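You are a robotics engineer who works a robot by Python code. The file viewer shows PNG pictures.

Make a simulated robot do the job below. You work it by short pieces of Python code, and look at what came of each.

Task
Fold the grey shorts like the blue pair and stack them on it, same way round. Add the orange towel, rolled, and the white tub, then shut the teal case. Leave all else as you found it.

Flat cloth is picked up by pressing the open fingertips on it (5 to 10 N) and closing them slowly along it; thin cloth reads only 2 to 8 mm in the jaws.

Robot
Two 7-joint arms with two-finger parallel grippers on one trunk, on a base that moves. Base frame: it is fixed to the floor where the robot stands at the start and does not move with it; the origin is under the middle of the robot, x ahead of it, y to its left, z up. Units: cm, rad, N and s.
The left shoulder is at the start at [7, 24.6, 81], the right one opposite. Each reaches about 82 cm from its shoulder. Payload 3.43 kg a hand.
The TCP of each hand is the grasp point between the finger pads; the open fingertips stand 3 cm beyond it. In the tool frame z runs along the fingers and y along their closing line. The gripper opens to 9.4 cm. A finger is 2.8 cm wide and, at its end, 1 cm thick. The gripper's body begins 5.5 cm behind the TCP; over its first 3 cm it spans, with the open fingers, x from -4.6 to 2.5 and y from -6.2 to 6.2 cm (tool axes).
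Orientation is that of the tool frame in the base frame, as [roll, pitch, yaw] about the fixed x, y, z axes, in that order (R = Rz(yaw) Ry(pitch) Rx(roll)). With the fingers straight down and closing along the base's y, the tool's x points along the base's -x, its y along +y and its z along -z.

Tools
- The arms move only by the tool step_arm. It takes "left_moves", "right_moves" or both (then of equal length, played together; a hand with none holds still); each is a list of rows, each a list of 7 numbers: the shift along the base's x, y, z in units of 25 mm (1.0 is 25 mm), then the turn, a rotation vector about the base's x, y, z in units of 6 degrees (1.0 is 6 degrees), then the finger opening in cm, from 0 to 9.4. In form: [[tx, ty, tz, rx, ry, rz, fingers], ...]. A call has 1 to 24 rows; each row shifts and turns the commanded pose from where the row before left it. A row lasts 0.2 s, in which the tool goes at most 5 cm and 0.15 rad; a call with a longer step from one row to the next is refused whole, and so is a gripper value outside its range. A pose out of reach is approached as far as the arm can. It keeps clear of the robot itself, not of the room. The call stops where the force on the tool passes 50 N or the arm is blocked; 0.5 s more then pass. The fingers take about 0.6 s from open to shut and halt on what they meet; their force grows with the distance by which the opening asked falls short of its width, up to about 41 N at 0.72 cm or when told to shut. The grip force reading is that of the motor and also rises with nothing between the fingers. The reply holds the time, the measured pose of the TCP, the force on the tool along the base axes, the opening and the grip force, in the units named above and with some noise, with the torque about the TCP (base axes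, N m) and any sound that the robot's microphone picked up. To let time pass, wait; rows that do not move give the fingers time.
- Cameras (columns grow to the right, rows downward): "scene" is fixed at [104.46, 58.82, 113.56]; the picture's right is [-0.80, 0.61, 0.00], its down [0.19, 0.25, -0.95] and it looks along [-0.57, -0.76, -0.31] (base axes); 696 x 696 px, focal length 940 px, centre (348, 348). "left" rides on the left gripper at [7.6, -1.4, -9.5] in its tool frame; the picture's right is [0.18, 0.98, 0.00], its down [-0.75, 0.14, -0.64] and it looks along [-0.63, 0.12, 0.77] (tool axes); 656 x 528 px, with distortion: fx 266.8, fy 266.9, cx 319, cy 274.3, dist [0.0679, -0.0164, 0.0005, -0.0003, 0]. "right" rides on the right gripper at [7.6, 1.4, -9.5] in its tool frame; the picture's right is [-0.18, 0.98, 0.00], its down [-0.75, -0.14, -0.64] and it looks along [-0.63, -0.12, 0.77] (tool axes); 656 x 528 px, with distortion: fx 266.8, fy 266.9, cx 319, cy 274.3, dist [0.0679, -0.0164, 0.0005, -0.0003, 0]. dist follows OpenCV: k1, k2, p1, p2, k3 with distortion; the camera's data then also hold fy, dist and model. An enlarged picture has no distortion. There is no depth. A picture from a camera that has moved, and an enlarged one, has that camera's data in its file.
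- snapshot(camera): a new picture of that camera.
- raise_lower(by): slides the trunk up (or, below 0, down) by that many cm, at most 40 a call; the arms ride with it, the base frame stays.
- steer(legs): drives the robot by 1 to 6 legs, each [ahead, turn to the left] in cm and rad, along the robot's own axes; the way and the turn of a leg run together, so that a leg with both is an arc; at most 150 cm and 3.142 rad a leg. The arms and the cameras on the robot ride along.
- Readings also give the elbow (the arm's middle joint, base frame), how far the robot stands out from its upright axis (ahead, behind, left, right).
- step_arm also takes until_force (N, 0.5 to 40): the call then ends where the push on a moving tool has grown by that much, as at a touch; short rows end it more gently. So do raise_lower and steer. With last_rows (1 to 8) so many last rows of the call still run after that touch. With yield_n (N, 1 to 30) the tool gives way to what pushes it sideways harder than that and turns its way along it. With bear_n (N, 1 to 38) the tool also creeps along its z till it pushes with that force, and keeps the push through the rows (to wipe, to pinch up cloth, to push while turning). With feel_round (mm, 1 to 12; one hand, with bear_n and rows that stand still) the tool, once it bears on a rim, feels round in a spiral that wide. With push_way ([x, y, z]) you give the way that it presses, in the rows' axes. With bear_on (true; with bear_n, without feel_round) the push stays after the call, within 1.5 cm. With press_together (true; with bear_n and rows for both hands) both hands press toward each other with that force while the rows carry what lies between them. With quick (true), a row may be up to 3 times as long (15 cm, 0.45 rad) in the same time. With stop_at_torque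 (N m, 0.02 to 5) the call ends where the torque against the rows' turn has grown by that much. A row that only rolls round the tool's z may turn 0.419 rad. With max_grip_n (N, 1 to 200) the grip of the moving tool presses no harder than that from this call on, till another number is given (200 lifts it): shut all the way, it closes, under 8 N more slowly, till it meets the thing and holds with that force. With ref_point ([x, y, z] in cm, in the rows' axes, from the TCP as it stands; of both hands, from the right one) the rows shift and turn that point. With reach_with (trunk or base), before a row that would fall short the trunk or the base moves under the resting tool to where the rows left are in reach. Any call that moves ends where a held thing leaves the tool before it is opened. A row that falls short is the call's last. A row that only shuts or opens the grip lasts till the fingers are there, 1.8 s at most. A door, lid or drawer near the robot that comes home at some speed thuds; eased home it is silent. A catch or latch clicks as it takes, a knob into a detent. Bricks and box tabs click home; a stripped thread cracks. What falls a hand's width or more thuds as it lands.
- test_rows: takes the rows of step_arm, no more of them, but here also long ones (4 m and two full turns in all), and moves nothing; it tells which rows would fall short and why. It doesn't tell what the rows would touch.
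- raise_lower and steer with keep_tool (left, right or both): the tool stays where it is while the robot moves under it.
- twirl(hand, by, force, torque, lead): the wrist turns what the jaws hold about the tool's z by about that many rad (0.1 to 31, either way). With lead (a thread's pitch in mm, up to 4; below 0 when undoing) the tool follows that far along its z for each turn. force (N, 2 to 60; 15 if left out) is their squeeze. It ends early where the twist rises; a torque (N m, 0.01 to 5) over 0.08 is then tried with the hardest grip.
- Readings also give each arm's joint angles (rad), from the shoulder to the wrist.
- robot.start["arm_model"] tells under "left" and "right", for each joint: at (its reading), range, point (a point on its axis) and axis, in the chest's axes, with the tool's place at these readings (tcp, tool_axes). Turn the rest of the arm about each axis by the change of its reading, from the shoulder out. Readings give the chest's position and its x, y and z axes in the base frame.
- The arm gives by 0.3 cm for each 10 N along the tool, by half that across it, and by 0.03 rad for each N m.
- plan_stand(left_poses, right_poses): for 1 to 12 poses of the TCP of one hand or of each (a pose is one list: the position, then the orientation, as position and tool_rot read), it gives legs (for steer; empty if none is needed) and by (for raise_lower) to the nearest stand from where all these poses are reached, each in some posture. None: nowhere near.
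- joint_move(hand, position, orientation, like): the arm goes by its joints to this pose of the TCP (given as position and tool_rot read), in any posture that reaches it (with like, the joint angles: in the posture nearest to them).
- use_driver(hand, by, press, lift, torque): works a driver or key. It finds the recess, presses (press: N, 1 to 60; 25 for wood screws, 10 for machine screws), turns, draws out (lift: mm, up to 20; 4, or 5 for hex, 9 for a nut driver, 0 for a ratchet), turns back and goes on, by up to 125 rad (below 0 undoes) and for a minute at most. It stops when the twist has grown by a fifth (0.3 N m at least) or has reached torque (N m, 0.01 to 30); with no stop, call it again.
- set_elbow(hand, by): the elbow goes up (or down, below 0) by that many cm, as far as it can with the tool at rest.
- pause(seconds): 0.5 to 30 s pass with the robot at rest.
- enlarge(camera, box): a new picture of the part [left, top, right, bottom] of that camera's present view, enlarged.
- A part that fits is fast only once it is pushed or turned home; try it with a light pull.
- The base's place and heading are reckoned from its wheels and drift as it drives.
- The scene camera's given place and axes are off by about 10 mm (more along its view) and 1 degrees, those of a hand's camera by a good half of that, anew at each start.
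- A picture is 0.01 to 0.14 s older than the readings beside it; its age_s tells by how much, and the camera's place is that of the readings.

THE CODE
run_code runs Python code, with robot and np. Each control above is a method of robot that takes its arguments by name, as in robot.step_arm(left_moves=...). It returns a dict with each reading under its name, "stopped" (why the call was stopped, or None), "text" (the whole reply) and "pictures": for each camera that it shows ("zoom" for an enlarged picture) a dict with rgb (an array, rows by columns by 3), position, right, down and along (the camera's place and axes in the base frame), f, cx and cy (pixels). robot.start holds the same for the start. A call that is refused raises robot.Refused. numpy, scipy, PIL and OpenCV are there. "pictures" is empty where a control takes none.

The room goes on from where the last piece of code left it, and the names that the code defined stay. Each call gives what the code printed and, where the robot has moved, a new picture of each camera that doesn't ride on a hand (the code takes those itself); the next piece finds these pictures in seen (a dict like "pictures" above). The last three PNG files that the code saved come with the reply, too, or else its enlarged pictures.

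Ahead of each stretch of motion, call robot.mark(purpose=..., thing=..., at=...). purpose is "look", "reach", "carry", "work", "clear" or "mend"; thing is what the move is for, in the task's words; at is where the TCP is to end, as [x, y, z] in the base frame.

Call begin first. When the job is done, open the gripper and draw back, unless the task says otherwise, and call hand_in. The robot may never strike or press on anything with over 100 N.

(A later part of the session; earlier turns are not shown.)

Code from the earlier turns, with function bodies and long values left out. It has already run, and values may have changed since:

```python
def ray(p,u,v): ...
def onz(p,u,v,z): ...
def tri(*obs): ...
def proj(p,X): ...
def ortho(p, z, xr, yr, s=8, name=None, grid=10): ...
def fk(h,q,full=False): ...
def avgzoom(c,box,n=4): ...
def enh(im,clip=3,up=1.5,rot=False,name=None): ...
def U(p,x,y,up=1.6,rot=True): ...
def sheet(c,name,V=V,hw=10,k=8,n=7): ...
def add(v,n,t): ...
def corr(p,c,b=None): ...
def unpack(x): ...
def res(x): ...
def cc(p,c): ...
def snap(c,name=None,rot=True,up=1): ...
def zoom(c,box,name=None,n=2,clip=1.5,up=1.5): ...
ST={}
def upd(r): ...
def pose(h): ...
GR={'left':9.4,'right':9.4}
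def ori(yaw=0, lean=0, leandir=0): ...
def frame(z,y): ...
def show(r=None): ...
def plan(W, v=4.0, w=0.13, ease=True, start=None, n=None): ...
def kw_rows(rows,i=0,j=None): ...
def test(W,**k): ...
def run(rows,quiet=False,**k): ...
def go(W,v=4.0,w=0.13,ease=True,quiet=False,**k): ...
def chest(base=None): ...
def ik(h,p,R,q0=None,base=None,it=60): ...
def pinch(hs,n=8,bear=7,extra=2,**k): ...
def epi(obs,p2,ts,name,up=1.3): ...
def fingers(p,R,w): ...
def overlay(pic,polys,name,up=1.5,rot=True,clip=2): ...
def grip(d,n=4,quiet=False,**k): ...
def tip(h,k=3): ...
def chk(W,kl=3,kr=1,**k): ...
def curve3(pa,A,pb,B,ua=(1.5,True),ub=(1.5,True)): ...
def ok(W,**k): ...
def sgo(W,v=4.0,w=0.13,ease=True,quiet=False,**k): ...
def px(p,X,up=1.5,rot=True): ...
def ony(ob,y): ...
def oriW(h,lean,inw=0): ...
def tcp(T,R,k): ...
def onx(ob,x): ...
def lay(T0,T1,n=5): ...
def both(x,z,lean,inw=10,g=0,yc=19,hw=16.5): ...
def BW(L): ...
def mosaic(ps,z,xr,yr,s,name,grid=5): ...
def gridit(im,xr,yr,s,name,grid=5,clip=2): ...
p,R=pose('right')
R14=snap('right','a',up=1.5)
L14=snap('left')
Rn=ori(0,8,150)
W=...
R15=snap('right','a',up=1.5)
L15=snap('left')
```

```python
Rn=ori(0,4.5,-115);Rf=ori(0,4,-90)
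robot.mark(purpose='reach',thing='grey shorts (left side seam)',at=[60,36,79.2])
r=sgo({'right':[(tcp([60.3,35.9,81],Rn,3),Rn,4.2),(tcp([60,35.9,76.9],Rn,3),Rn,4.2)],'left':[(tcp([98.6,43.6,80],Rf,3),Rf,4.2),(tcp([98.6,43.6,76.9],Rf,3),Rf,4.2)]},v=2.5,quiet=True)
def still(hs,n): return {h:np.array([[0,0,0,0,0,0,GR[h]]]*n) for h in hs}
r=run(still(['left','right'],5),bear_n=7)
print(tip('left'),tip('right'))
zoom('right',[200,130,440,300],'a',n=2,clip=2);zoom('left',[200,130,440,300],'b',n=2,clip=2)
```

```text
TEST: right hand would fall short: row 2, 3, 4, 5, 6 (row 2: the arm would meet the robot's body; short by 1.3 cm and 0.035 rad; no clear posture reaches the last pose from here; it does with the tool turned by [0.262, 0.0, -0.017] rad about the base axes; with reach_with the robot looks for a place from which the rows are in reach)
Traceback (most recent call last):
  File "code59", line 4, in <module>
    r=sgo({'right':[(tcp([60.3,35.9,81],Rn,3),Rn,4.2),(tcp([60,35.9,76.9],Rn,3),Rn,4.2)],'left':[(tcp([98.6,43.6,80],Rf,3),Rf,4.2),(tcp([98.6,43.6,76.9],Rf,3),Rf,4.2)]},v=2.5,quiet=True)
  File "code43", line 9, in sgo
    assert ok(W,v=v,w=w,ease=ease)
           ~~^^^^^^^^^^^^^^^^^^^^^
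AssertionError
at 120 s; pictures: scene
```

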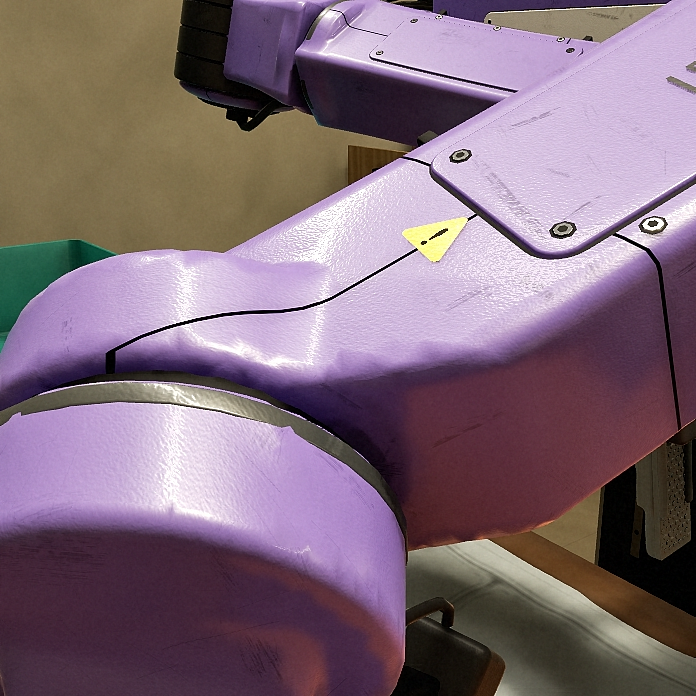

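```python
def tt(W,**k):
    rows=plan(W,**k);N=len(next(iter(rows.values())))
    if N>24: rows=plan(W,**{**k,'n':24})
    return robot.test_rows(**kw_rows(rows))['text']
for x,y,yaw,lean,ld in [(60,35.9,0,0,0),(60,35.9,0,5,180),(60,35.9,0,5,120),(61,36,10,3,150),(62,36.2,15,0,0),(63,36.6,20,0,0),(63,36.6,20,4,180),(65,37.5,22,0,0),(65,37.5,22,4,-70)]:
    R=ori(yaw,lean,ld);print((x,y,yaw,lean,ld),tt({'right':[(tcp([x+.3,y,82],R,3),R,4.2),(tcp([x,y,76],R,3),R,4.2)]})[:130])
```

```text
(60, 35.9, 0, 0, 0) right hand would fall short: row 2, 3, 4, 5 (row 2: joint 2 at its end (1 is at the shoulder); short by 2.1 cm and 0.052 rad; no c
(60, 35.9, 0, 5, 180) right hand would fall short: row 2, 3, 4, 5 (row 2: joint 2 at its end (1 is at the shoulder); short by 1.8 cm and 0.017 rad; no c
(60, 35.9, 0, 5, 120) right hand would fall short: row 2, 3, 4, 5 (row 2: the arm would meet the robot's body; short by 0.4 cm and 0.0 rad; the last pos
(61, 36, 10, 3, 150) right hand would fall short: row 2, 3, 4, 5 (row 2: the arm would meet the robot's body; short by 1.6 cm and 0.052 rad; no clear p
(62, 36.2, 15, 0, 0) right hand would fall short: row 2, 3, 4, 5 (row 2: the arm would meet the robot's body; short by 1.3 cm and 0.07 rad; no clear po
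(63, 36.6, 20, 0, 0) right hand would fall short: row 2, 3, 4, 5, 6 (row 2: joint 2 at its end (1 is at the shoulder); short by 0.6 cm and 0.052 rad; n
(63, 36.6, 20, 4, 180) right hand would fall short: row 2, 3, 4, 5, 6 (row 2: joint 2 at its end (1 is at the shoulder); short by 0.5 cm and 0.035 rad; n
(65, 37.5, 22, 0, 0) right hand would fall short: row 2, 3, 4, 5, 6 (row 2: the arm would meet the robot's body; short by 1.2 cm and 0.07 rad; no clear
(65, 37.5, 22, 4, -70) right hand would fall short: row 2, 3, 4, 5, 6 (row 2: joint 2 at its end (1 is at the shoulder); short by 1.6 cm and 0.087 rad; n
at 120 s; pictures: scene
```

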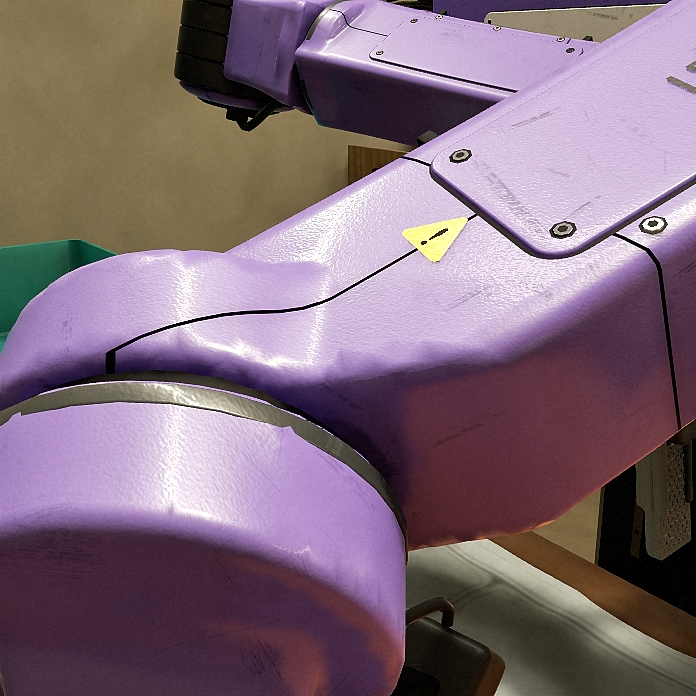

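```python
def feas(h,p,R,base,n=6):
    best=None;rng=np.random.default_rng(0)
    for k in range(n):
        q0=np.array(ST[h+'_joint angles'])+(rng.normal(size=7)*.5 if k else 0)
        q,e,el=ik(h,p,R,q0,base,it=80)
        if best is None or e<best[1]:best=(q,e,el)
        if e<.05:break
    return best
for hd in(.1,.15,.2,.25,.3):
    bs=(36.3,12.4,hd,112);a=feas('right',[60,36,79],ori(0,4.5,-115),bs);c=feas('left',[98.6,43.6,79],ori(0,4,-90),bs)
    print('pick',hd,round(a[1],2),a[0].round(2),round(c[1],2),c[0].round(2))
for hd in(0,-.1,-.2,-.3,-.4):
  for lean in(10,20,30):
    bs=(36.3,12.4,hd,112);R=ori(0,lean,-20);a=feas('right',[59.5,3,80.5],ori(0,8,150),bs);c=feas('left',tcp([96.8,-6.3,78],R,3),R,bs)
    print('end',hd,lean,round(a[1],2),a[0].round(2),round(c[1],2),c[0].round(2))
```

```text
pick 0.1 0.16 [ 0.95 -0.37  1.57  1.34 -1.41 -2.11  2.51] 0.02 [ 1.62  0.34  0.81  0.79 -0.53 -1.29  0.51]
pick 0.15 0.02 [ 1.34 -0.37  1.31  1.37 -1.18 -1.7   2.45] 0.01 [ 1.56  0.23  0.85  0.64 -0.5  -1.36  0.48]
pick 0.2 0.01 [ 1.53 -0.37  1.19  1.42 -1.06 -1.5   2.41] 0.01 [ 1.48  0.08  0.89  0.4  -0.46 -1.46  0.43]
pick 0.25 0.0 [ 1.58 -0.33  1.16  1.46 -1.04 -1.44  2.43] 0.72 [ 1.39 -0.1   0.62  0.11 -0.12 -1.54  0.35]
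pick 0.3 0.0 [ 1.59 -0.28  1.16  1.51 -1.05 -1.42  2.46] 1.79 [ 1.5  -0.1   0.48  0.33 -0.05 -1.4   0.34]
end 0 10 0.01 [ 1.62  0.71  1.02  2.47 -1.48 -1.33  2.16] 3.78 [ 1.35 -0.37  1.45  0.54 -1.39 -1.33  1.36]
end 0 20 0.01 [ 1.62  0.71  1.02  2.47 -1.48 -1.33  2.16] 1.45 [ 1.28 -0.37  1.57  0.6  -1.68 -1.28  1.42]
end 0 30 0.01 [ 1.62  0.71  1.02  2.47 -1.48 -1.33  2.16] 0.01 [ 1.46 -0.37  1.11  0.73 -1.5  -1.01  1.59]
end -0.1 10 0.0 [ 1.59  0.61  1.08  2.4  -1.42 -1.36  2.09] 1.37 [ 1.33 -0.37  1.57  0.42 -1.44 -1.43  1.34]
end -0.1 20 0.0 [ 1.59  0.61  1.08  2.4  -1.42 -1.36  2.09] 0.01 [ 1.6  -0.37  0.82  0.67 -0.91 -1.03  1.41]
end -0.1 30 0.0 [ 1.59  0.61  1.08  2.4  -1.42 -1.36  2.09] 0.01 [ 1.75 -0.37  0.65  0.95 -1.12 -0.73  1.67]
end -0.2 10 0.0 [ 1.57  0.51  1.13  2.32 -1.37 -1.39  2.02] 0.01 [ 1.59 -0.32  0.75  0.55 -0.58 -1.23  1.3 ]
end -0.2 20 0.0 [ 1.57  0.51  1.13  2.32 -1.37 -1.39  2.02] 0.0 [ 1.76 -0.26  0.66  0.92 -0.82 -0.88  1.48]
end -0.2 30 0.0 [ 1.57  0.51  1.13  2.32 -1.37 -1.39  2.02] 0.0 [ 1.88 -0.33  0.5   1.13 -1.08 -0.6   1.76]
end -0.3 10 0.01 [ 1.54  0.41  1.17  2.25 -1.32 -1.42  1.95] 0.02 [ 1.73 -0.15  0.7   0.86 -0.62 -1.09  1.39]
end -0.3 20 0.01 [ 1.54  0.41  1.17  2.25 -1.32 -1.42  1.95] 0.03 [ 1.85 -0.14  0.59  1.12 -0.87 -0.79  1.57]
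end -0.3 30 0.01 [ 1.54  0.41  1.17  2.25 -1.32 -1.42  1.95] 0.0 [ 1.97 -0.26  0.42  1.29 -1.15 -0.52  1.88]
end -0.4 10 0.0 [ 1.52  0.32  1.2   2.17 -1.28 -1.45  1.88] 0.0 [ 1.82 -0.    0.64  1.07 -0.67 -0.99  1.45]
end -0.4 20 0.0 [ 1.52  0.32  1.2   2.17 -1.28 -1.45  1.88] 0.02 [ 1.93 -0.04  0.52  1.28 -0.92 -0.71  1.65]
end -0.4 30 0.0 [ 1.52  0.32  1.2   2.17 -1.28 -1.45  1.88] 0.0 [ 2.04 -0.2   0.33  1.43 -1.23 -0.44  2.02]
at 120 s; pictures: none, as the robot has not moved
```

```python
robot.mark(purpose='reach',thing='grey shorts (left side seam)',at=[60,36,79.2])
r=upd(robot.steer(legs=[[0,0.19]],keep_tool='both'));show(r)
R15=snap('right');L15=snap('left')
gridit(ortho(R15,76.6,(50,76),(16,52),26,grid=0),(50,76),(16,52),26,'b',2);
gridit(ortho(L15,76.6,(86,110),(28,56),28,grid=0),(86,110),(28,56),28,'c',2);
Wp={'right':[(tcp([60.3,35.9,81],Rn,3),Rn,4.2),(tcp([60,35.9,76.1],Rn,3),Rn,4.2)],'left':[(tcp([98.6,43.6,80],Rf,3),Rf,4.2),(tcp([98.6,43.6,76.1],Rf,3),Rf,4.2)]}
print(tt(Wp))
```

```text
t=122.9 stop=None base=[35.92, 12.48, 0.167] chest z=111.89
 left: p=[98.22, 43.8, 86.0] rot=[-3.14, 0.031, -3.136] F=[-0.6, 0.0, 0.7] w=4.09 gf=0.2 q=[1.761, 0.262, 0.799, 0.834, -0.524, -1.388, 0.606] el=[65.9, 48.0, 115.3]
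 right: p=[62.83, 34.07, 89.95] rot=[3.072, -0.119, -3.131] F=[-0.9, 0.2, 0.6] w=4.09 gf=0.1 q=[1.703, -0.141, 1.395, 1.635, -0.922, -1.503, 2.328] el=[73.5, 0.89, 115.1]
every row is in reach
at 123 s; pictures: scene, b.png, c.png
```

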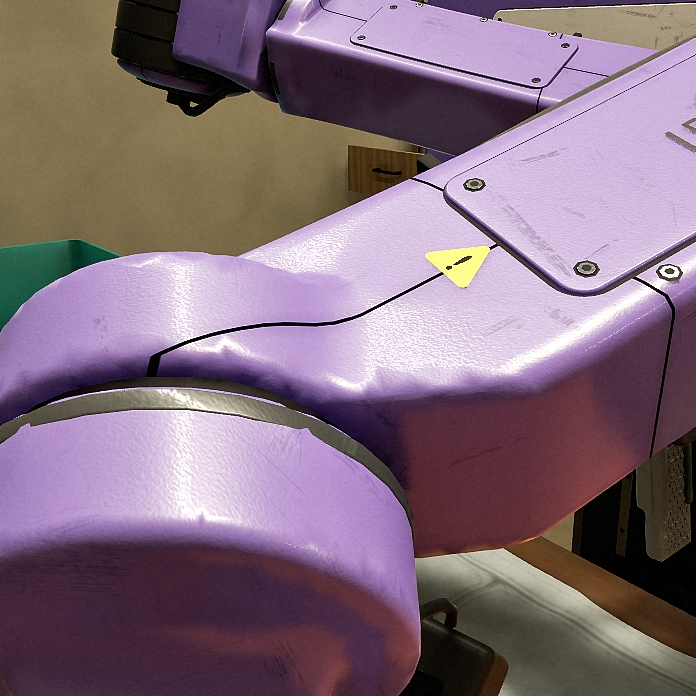

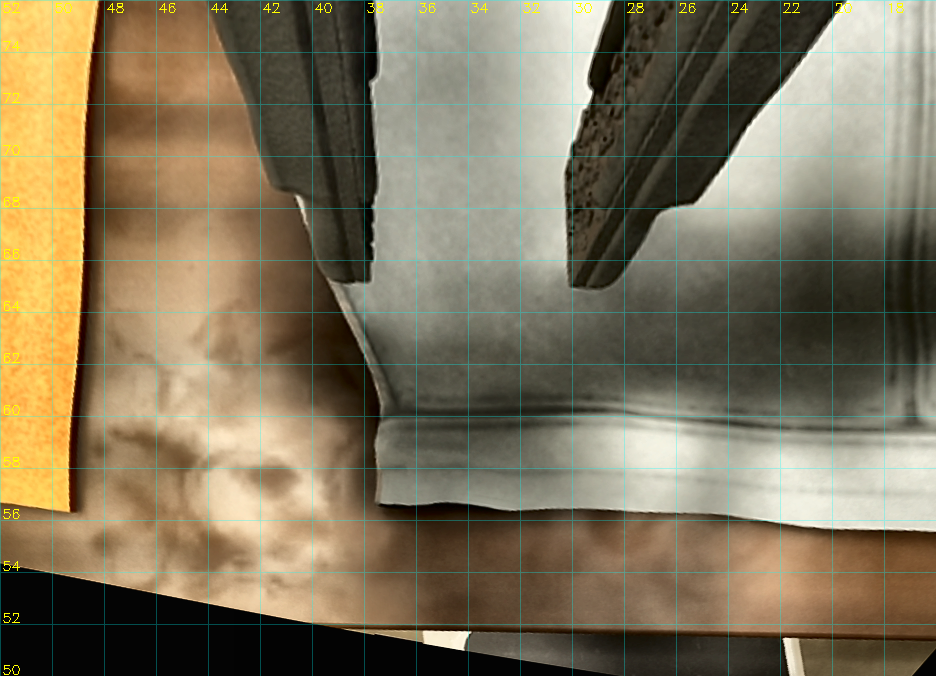

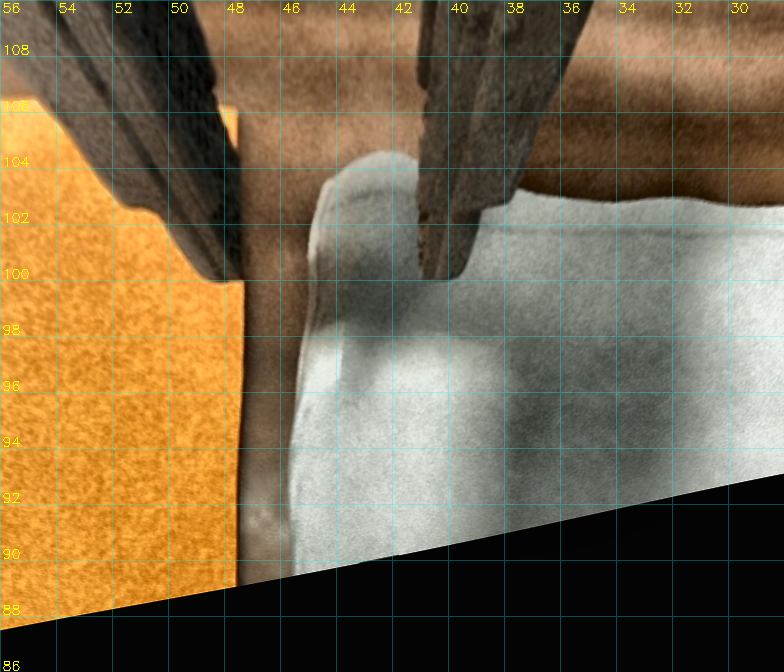

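```python
r=sgo({'right':[(tcp([60.3,36,81],Rn,3),Rn,4.2),(tcp([60,36,76.8],Rn,3),Rn,4.2)],'left':[(tcp([98.6,43.7,80],Rf,3),Rf,4.2),(tcp([98.6,43.7,76.8],Rf,3),Rf,4.2)]},v=2.5,quiet=True)
def still(hs,n): return {h:np.array([[0,0,0,0,0,0,GR[h]]]*n) for h in hs}
r=run(still(['left','right'],4),bear_n=7)
print(tip('left'),tip('right'))
zoom('right',[200,130,440,300],'a',n=2,clip=2);zoom('left',[200,130,440,300],'b',n=2,clip=2)
```

```text
t=125.9 stop=None base=[35.92, 12.48, 0.167] chest z=112.13
 left: p=[98.55, 43.87, 79.19] rot=[-3.079, 0.003, 3.14] F=[-0.2, 0.5, 6.4] w=4.09 gf=0.1 q=[1.531, 0.168, 0.838, 0.529, -0.456, -1.395, 0.45] el=[66.8, 45.3, 109.0]
 right: p=[60.02, 36.17, 79.24] rot=[-3.074, -0.028, 3.14] F=[0.6, -0.4, 7.0] w=4.09 gf=0.1 q=[1.546, -0.415, 1.18, 1.381, -1.035, -1.477, 2.365] el=[69.6, 7.6, 110.4]
 >> left joints allow a turn about the tool's z of: [3.491, -2.618]
 >> right joints allow a turn about the tool's z of: [0.524, -5.411]
[98.55868348 43.68233056 76.19588832] [59.93588016 35.96751013 76.24802378]
at 126 s; pictures: scene, a.png, b.png
```

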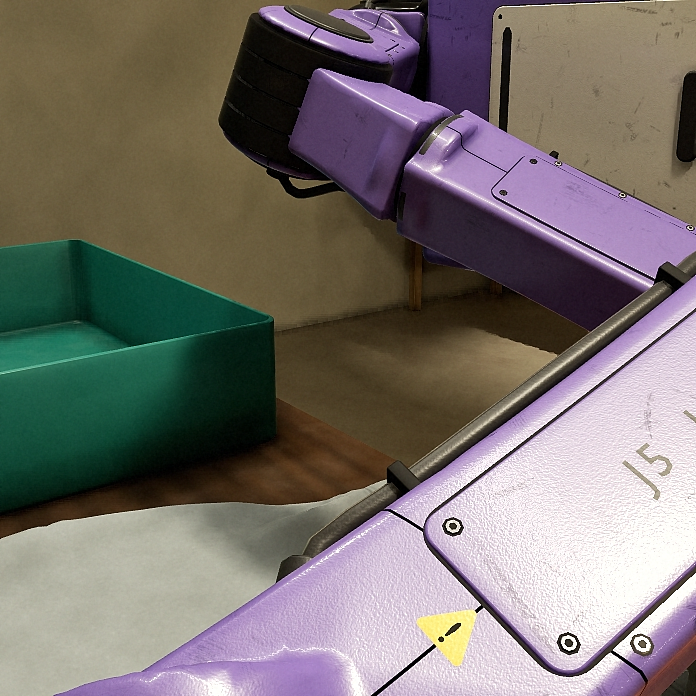

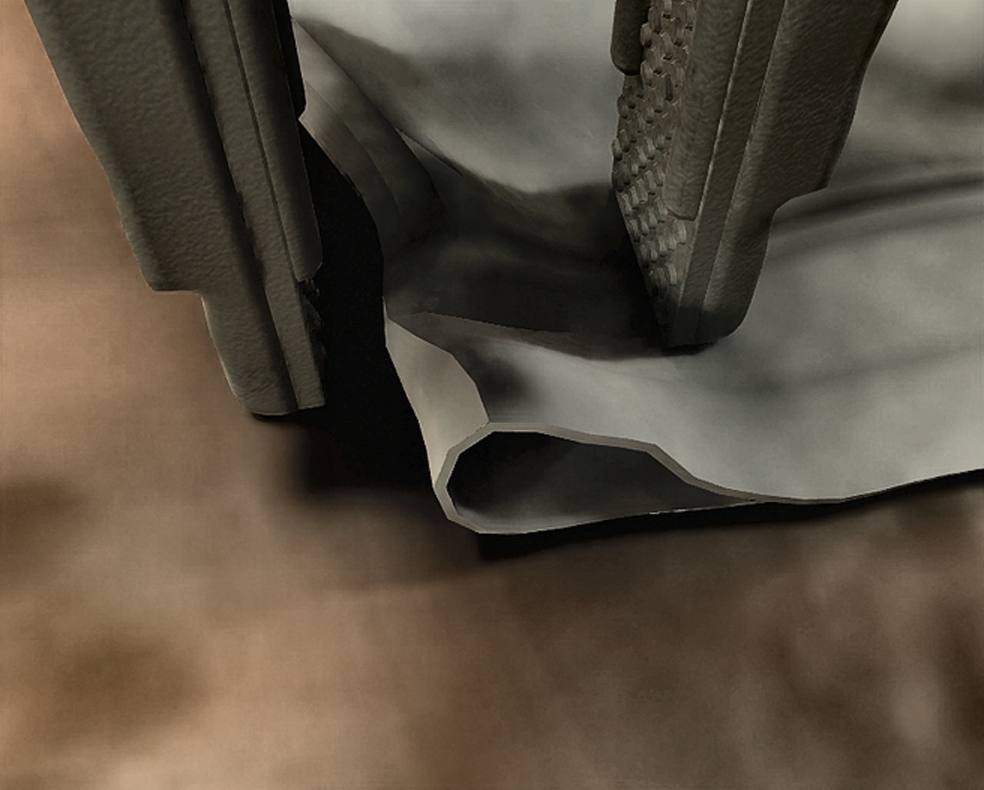

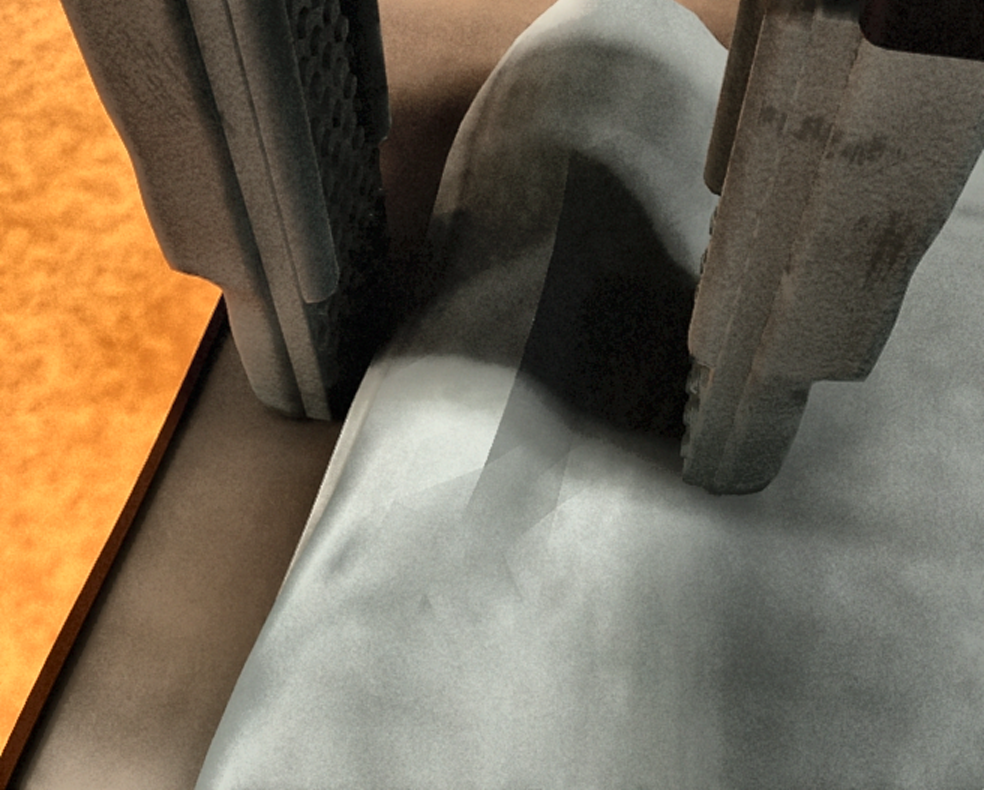

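```python
robot.mark(purpose='work',thing='grey shorts (pinch the side seam)',at=[60,36,79.2])
r=pinch(['left','right'],n=6,bear=6,extra=1)
zoom('right',[200,130,440,300],'a',n=2,clip=2);zoom('left',[200,130,440,300],'b',n=2,clip=2)
```

```text
t=133.3 stop=None base=[35.92, 12.48, 0.167] chest z=112.1
 left: p=[98.6, 43.84, 79.22] rot=[-3.072, 0.0, -3.138] F=[-1.9, -1.5, 5.9] w=0.36 gf=40.5 q=[1.524, 0.161, 0.838, 0.51, -0.44, -1.407, 0.449] el=[66.8, 45.1, 108.8]
 right: p=[59.99, 36.18, 79.29] rot=[-3.072, -0.028, 3.14] F=[1.6, 0.0, 5.5] w=0.86 gf=16.5 q=[1.557, -0.419, 1.175, 1.382, -1.026, -1.471, 2.363] el=[69.6, 7.6, 110.6]
 >> left joints allow a turn about the tool's z of: [3.491, -2.618]
 >> right joints allow a turn about the tool's z of: [0.524, -5.411]
at 133 s; pictures: scene, a.png, b.png
```

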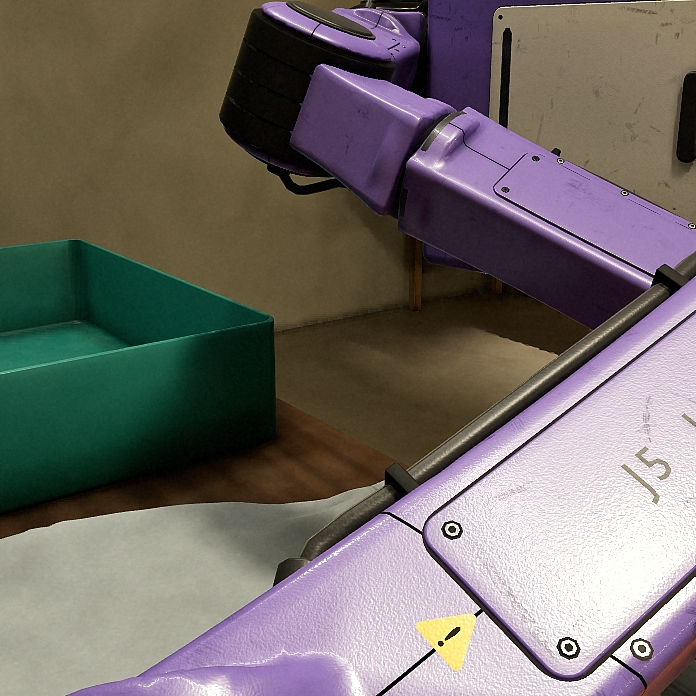

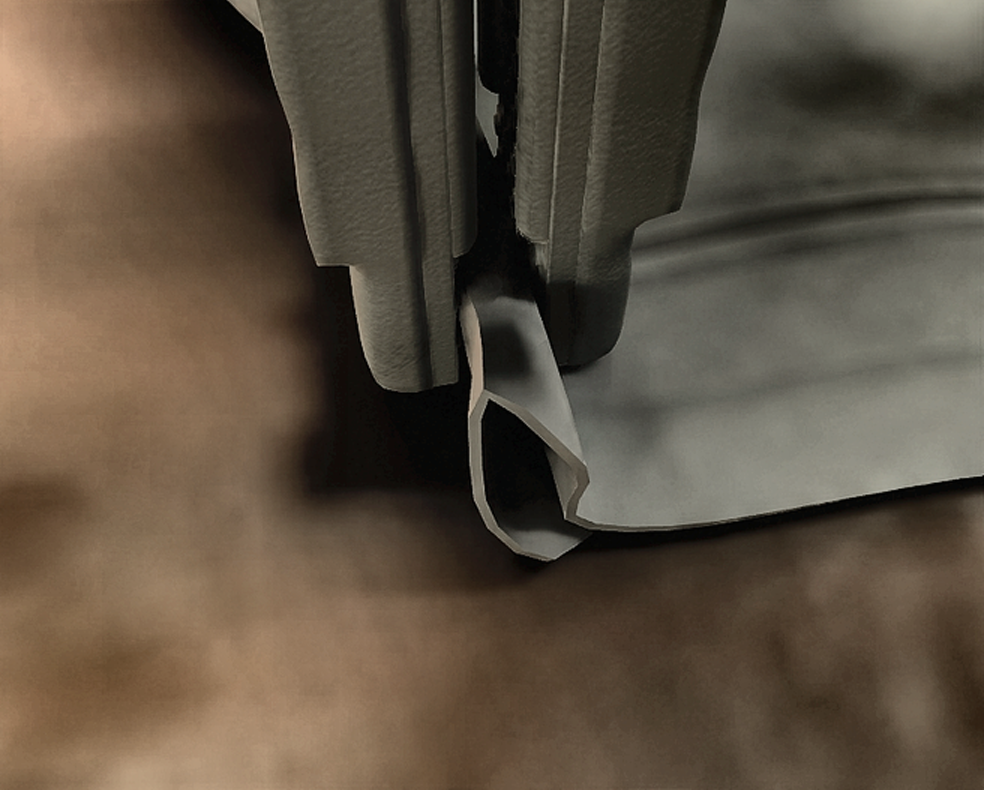

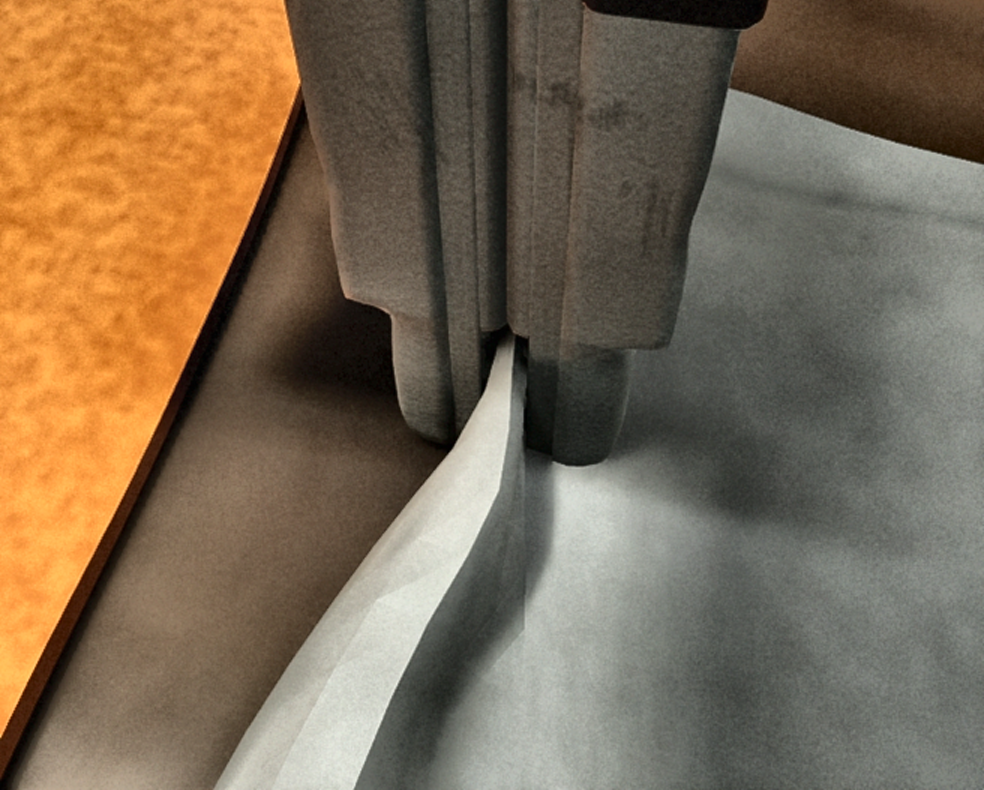

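```python
def arcpt(phi):
    a=np.radians(phi);f=phi/180
    far=[98.6-2.3*f,18.2+25.4*np.cos(a),76.5+(24.5 if phi<=90 else 24.5-3*np.sin(2*(a-np.pi/2)))*np.sin(a)+1.6*f**4]
    near=[60-1.0*f,19.3+16.7*np.cos(a),76.6+(15.3 if phi<=90 else 15.3-1.5*np.sin(2*(a-np.pi/2)))*np.sin(a)+1.3*f**4]
    return np.array(far),np.array(near)
RF={30:ori(0,10,0),60:ori(0,16,-5),90:ori(0,20,-10),120:ori(0,18,-10),150:ori(0,16,-10),180:ori(0,14,-10)}
RN={30:ori(0,8,140),60:ori(0,14,165),90:ori(0,18,175),120:ori(0,18,165),150:ori(0,18,140),180:ori(0,20,115)}
def arcW(phis): return {'left':[(tcp(arcpt(p)[0],RF[p],3),RF[p],0) for p in phis],'right':[(tcp(arcpt(p)[1],RN[p],3),RN[p],0) for p in phis]}
robot.mark(purpose='work',thing='grey shorts (fold leg over leg)',at=[96,-7,81])
r=sgo(arcW([30,60,90]),v=3)
snap('right','a',up=1.5);snap('left','b',up=1.5);
```

```text
t=137.0 stop=None base=[35.92, 12.48, 0.167] chest z=111.91
 left: p=[96.39, 18.37, 103.55] rot=[-3.08, 0.346, -3.136] F=[-2.4, -1.0, 0.1] w=0.36 gf=40.6 q=[2.222, -0.038, 0.869, 1.18, -0.536, -1.182, 1.073] el=[63.1, 38.6, 127.9]
 right: p=[60.45, 19.22, 94.58] rot=[3.114, -0.314, -3.138] F=[0.3, -0.6, 0.5] w=0.79 gf=12.9 q=[1.752, 0.358, 1.461, 2.15, -0.702, -1.56, 2.344] el=[75.6, -13.3, 116.7]
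 >> left joints allow a turn about the tool's z of: [4.363, -2.094]
 >> right joints allow a turn about the tool's z of: [2.094, -6.283]
at 138 s; pictures: scene, a.png, b.png
```

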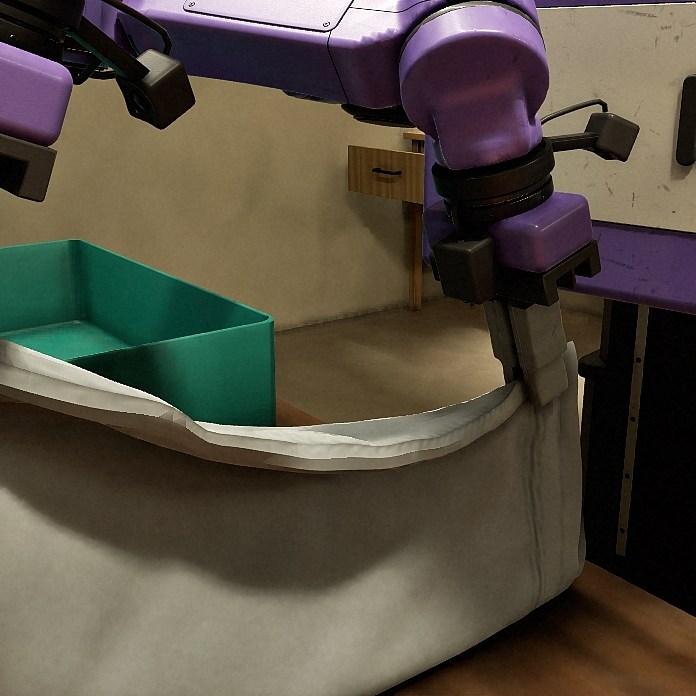

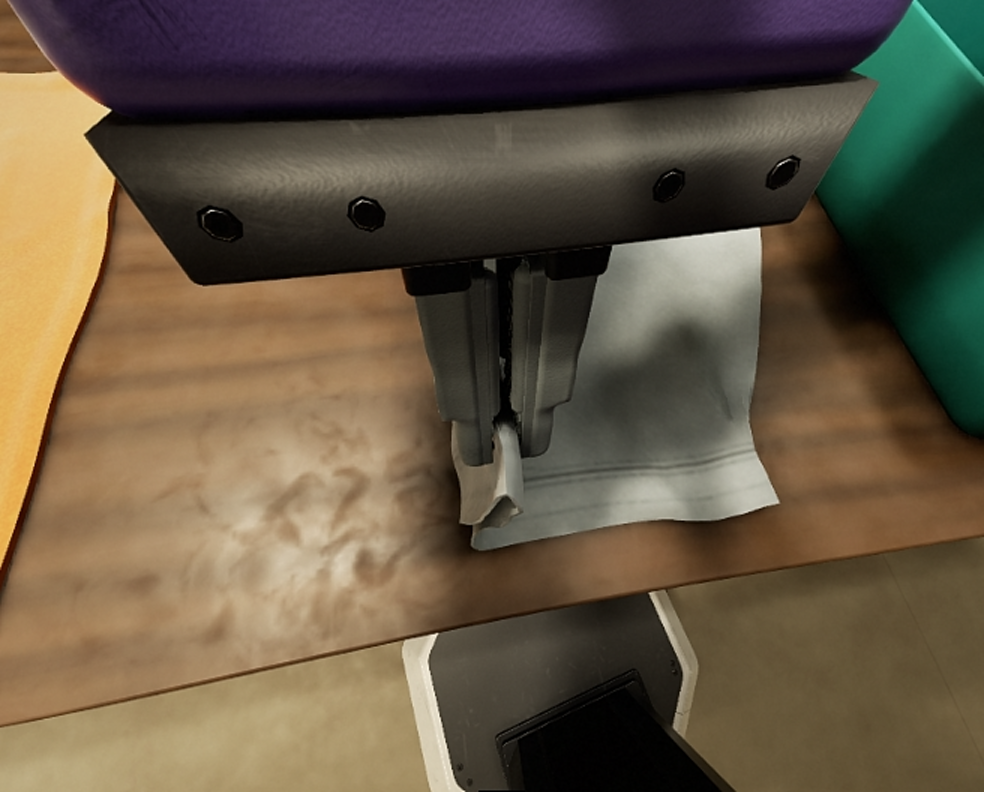

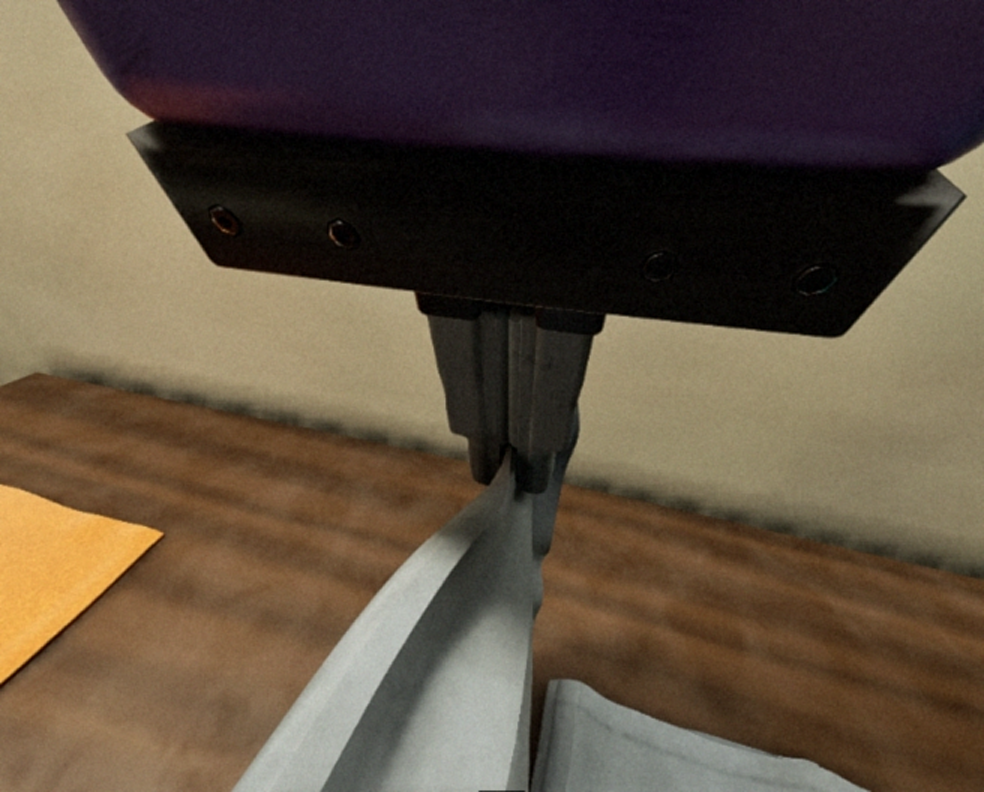

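```python
r=upd(robot.steer(legs=[[0,-0.38]],keep_tool='both'));show(r)
R16=snap('right','a',up=1.5);L16=snap('left')
gridit(ortho(R16,76.6,(50,80),(-12,28),22,grid=0),(50,80),(-12,28),22,'b',2);
print(tt(arcW([120,150,180])))
```

```text
t=142.6 stop=None base=[36.37, 12.51, -0.221] chest z=111.87
 left: p=[96.46, 18.09, 103.5] rot=[-3.077, 0.344, 3.14] F=[-2.9, -0.9, -0.2] w=0.36 gf=40.4 q=[2.532, 0.428, 0.562, 1.702, -0.689, -1.047, 1.248] el=[67.5, 41.6, 132.6]
 right: p=[60.52, 19.09, 94.55] rot=[3.115, -0.314, 3.14] F=[0.3, -0.4, -0.2] w=0.79 gf=12.7 q=[1.726, -0.054, 1.499, 1.833, -0.613, -1.688, 2.129] el=[66.3, -14.8, 116.1]
every row is in reach
at 143 s; pictures: scene, a.png, b.png
```

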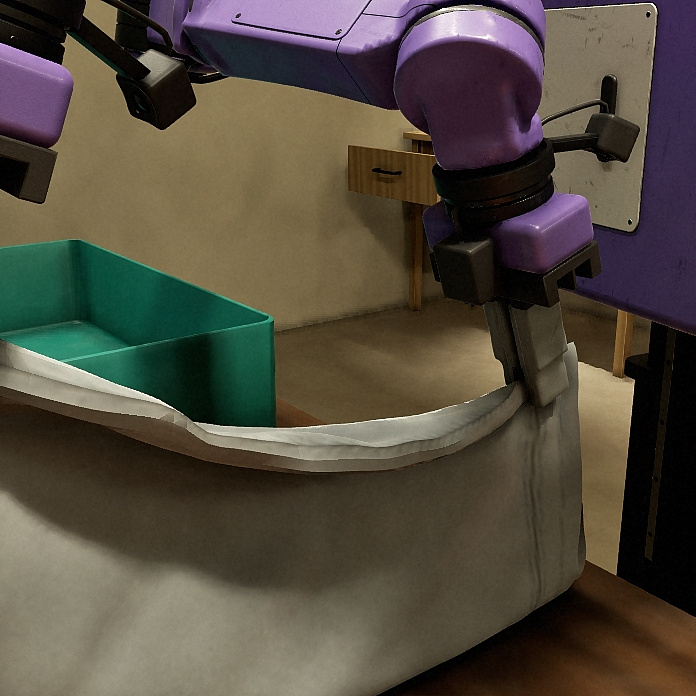

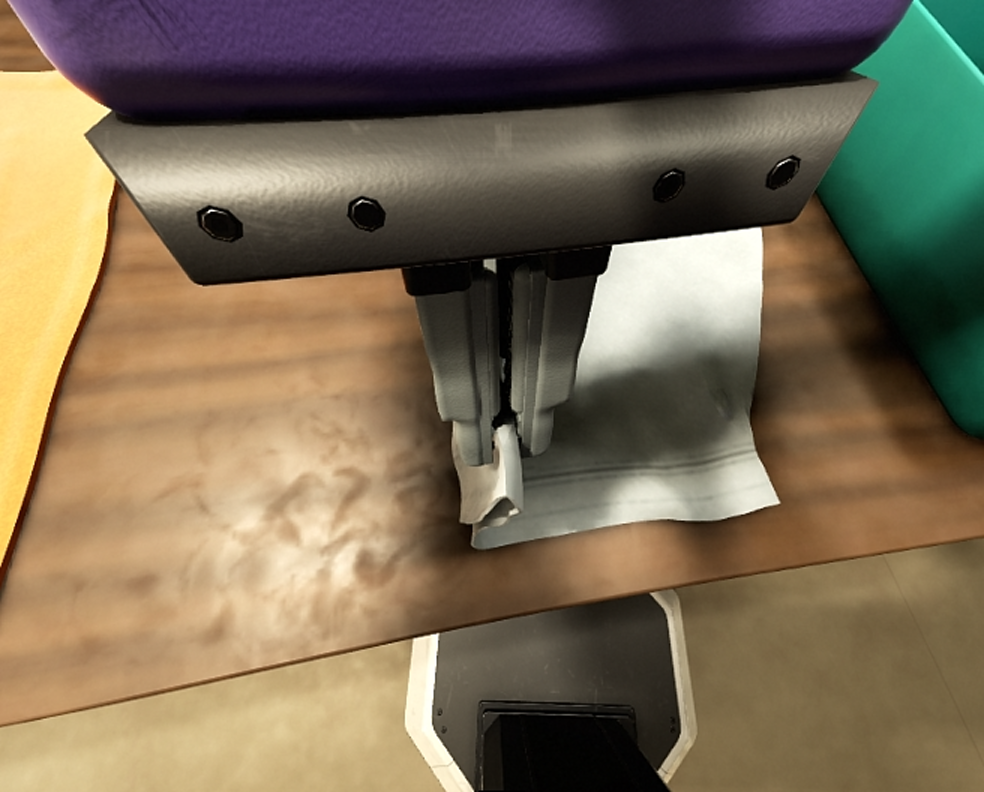

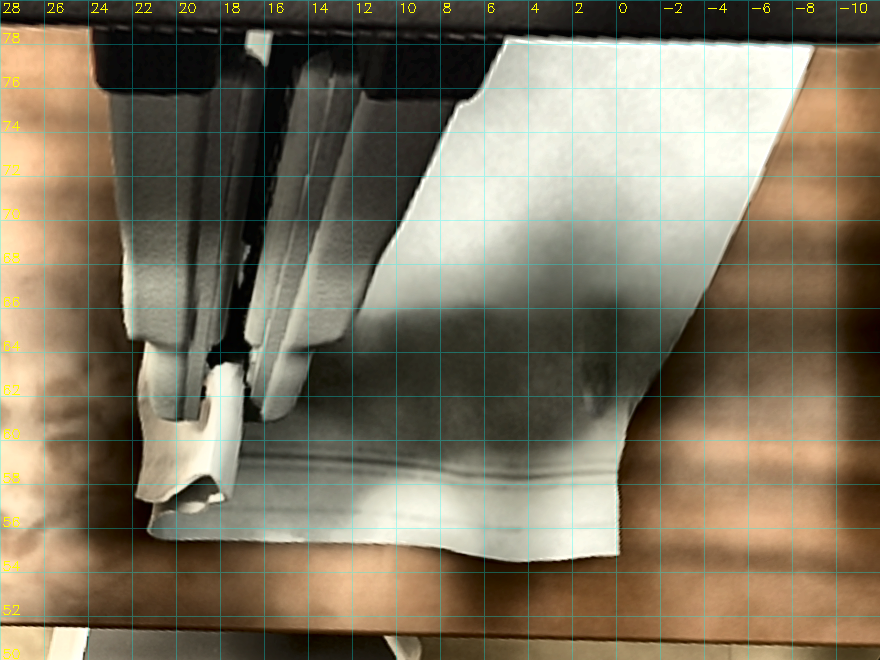

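```python
W=arcW([120,150,180])
W['right'][-1]=(tcp([58.5,2.6,78.0],RN[180],3),RN[180],0)
W['left'][-1]=(tcp([96.5,-7.0,78.3],RF[180],3),RF[180],0)
r=sgo(W,v=2.5)
snap('right','a',up=1.5);snap('left','b',up=1.5);
```

```text
t=146.8 stop=None base=[36.37, 12.51, -0.221] chest z=111.85
 left: p=[95.72, -6.87, 81.26] rot=[-3.102, 0.246, -3.138] F=[-1.8, -0.5, 1.4] w=0.36 gf=40.1 q=[1.691, -0.344, 0.606, 0.693, -0.56, -1.1, 1.368] el=[71.8, 18.2, 112.6]
 right: p=[58.93, 1.67, 80.84] rot=[2.824, -0.15, -3.112] F=[-0.4, -1.1, 1.5] w=0.76 gf=12.2 q=[1.311, 0.808, 1.316, 2.379, -1.428, -1.326, 1.716] el=[54.1, -36.1, 105.5]
 >> left joints allow a turn about the tool's z of: [4.538, -1.571]
 >> right joints allow a turn about the tool's z of: [1.222, -4.712]
at 147 s; pictures: scene, a.png, b.png
```

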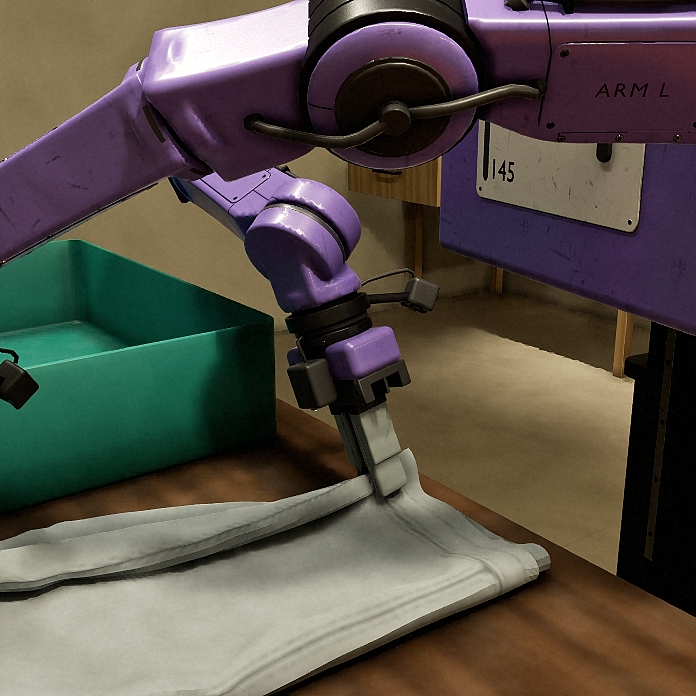

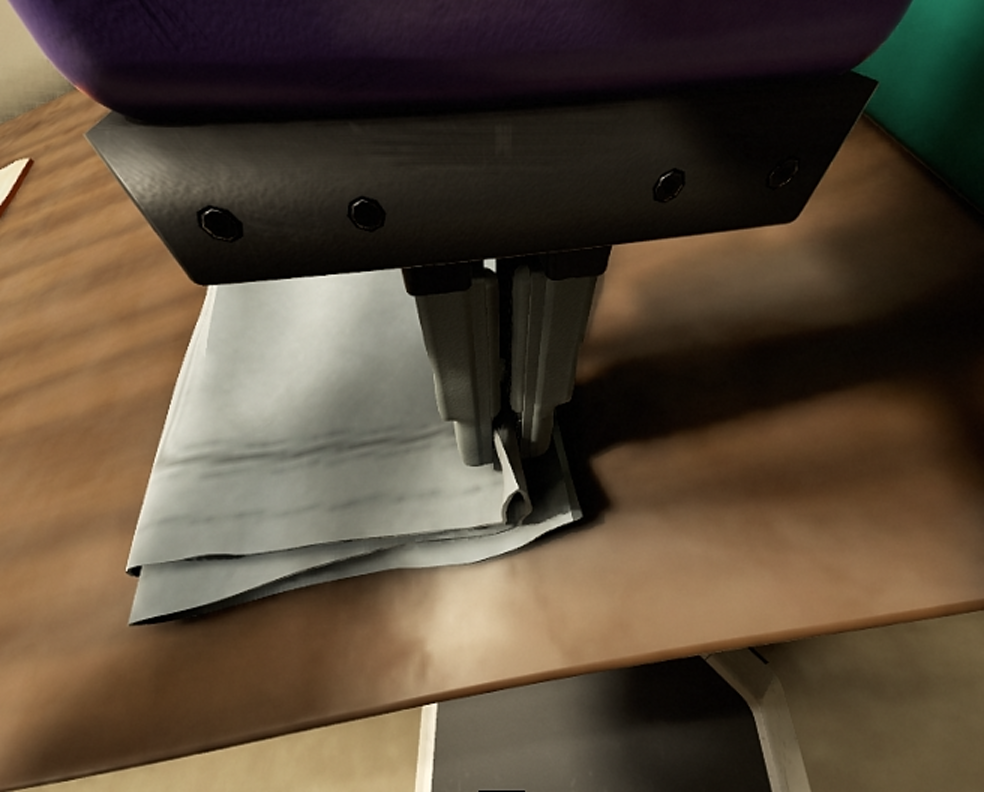

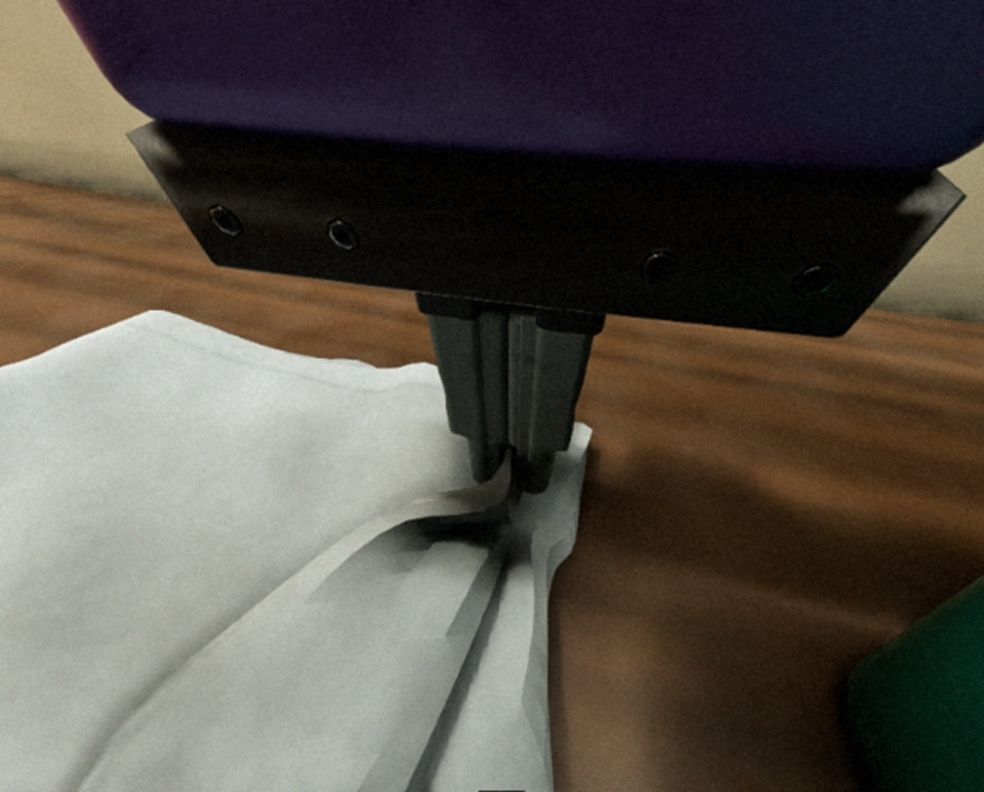

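```python
robot.mark(purpose='clear',thing='grey shorts',at=[88,4,100])
Ra=ori(0,21,-48);Rb=ori(0,20,115)
W={'left':[(tcp([96.5,-8.6,78.4],Ra,3),Ra,3.0),(tcp([96.3,-9.6,80.5],Ra,3),Ra,3.0),([93,-4,92],ori(0,12,-30),2),([86,4,101],ori(0,0,0),0)],
   'right':[(tcp([58.5,1.2,78.0],Rb,3),Rb,3.0),(tcp([58.5,-0.5,79.8],Rb,3),Rb,3.0),([60,-1,90],ori(0,16,140),4),([62,-4,98],ori(0,10,160),5)]}
r=sgo(W,v=2.5)
R17=snap('right');L17=snap('left','a',up=1.5);S17=snap('scene')
mosaic([L17],77.5,(70,110),(-16,26),22,'b',2);mosaic([R17],77.5,(50,95),(-16,26),20,'c',2);
```

```text
t=150.1 stop=None base=[36.37, 12.51, -0.221] chest z=111.78
 left: p=[86.05, 4.02, 100.92] rot=[-3.133, 0.0, -3.142] F=[-0.1, -0.3, 0.5] w=0.0 gf=32.0 q=[2.361, 0.11, 0.796, 1.513, -0.26, -1.368, 1.473] el=[69.7, 31.4, 130.99]
 right: p=[61.99, -4.0, 97.99] rot=[3.079, -0.16, 3.142] F=[-0.2, -0.4, 0.2] w=4.95 gf=0.0 q=[1.855, 0.843, 1.489, 2.381, -0.602, -1.822, 1.876] el=[53.5, -36.7, 117.6]
 >> left joints allow a turn about the tool's z of: [5.585, -1.92]
 >> right joints allow a turn about the tool's z of: [2.269, -5.585]
at 150 s; pictures: scene, a.png, b.png, c.png
```

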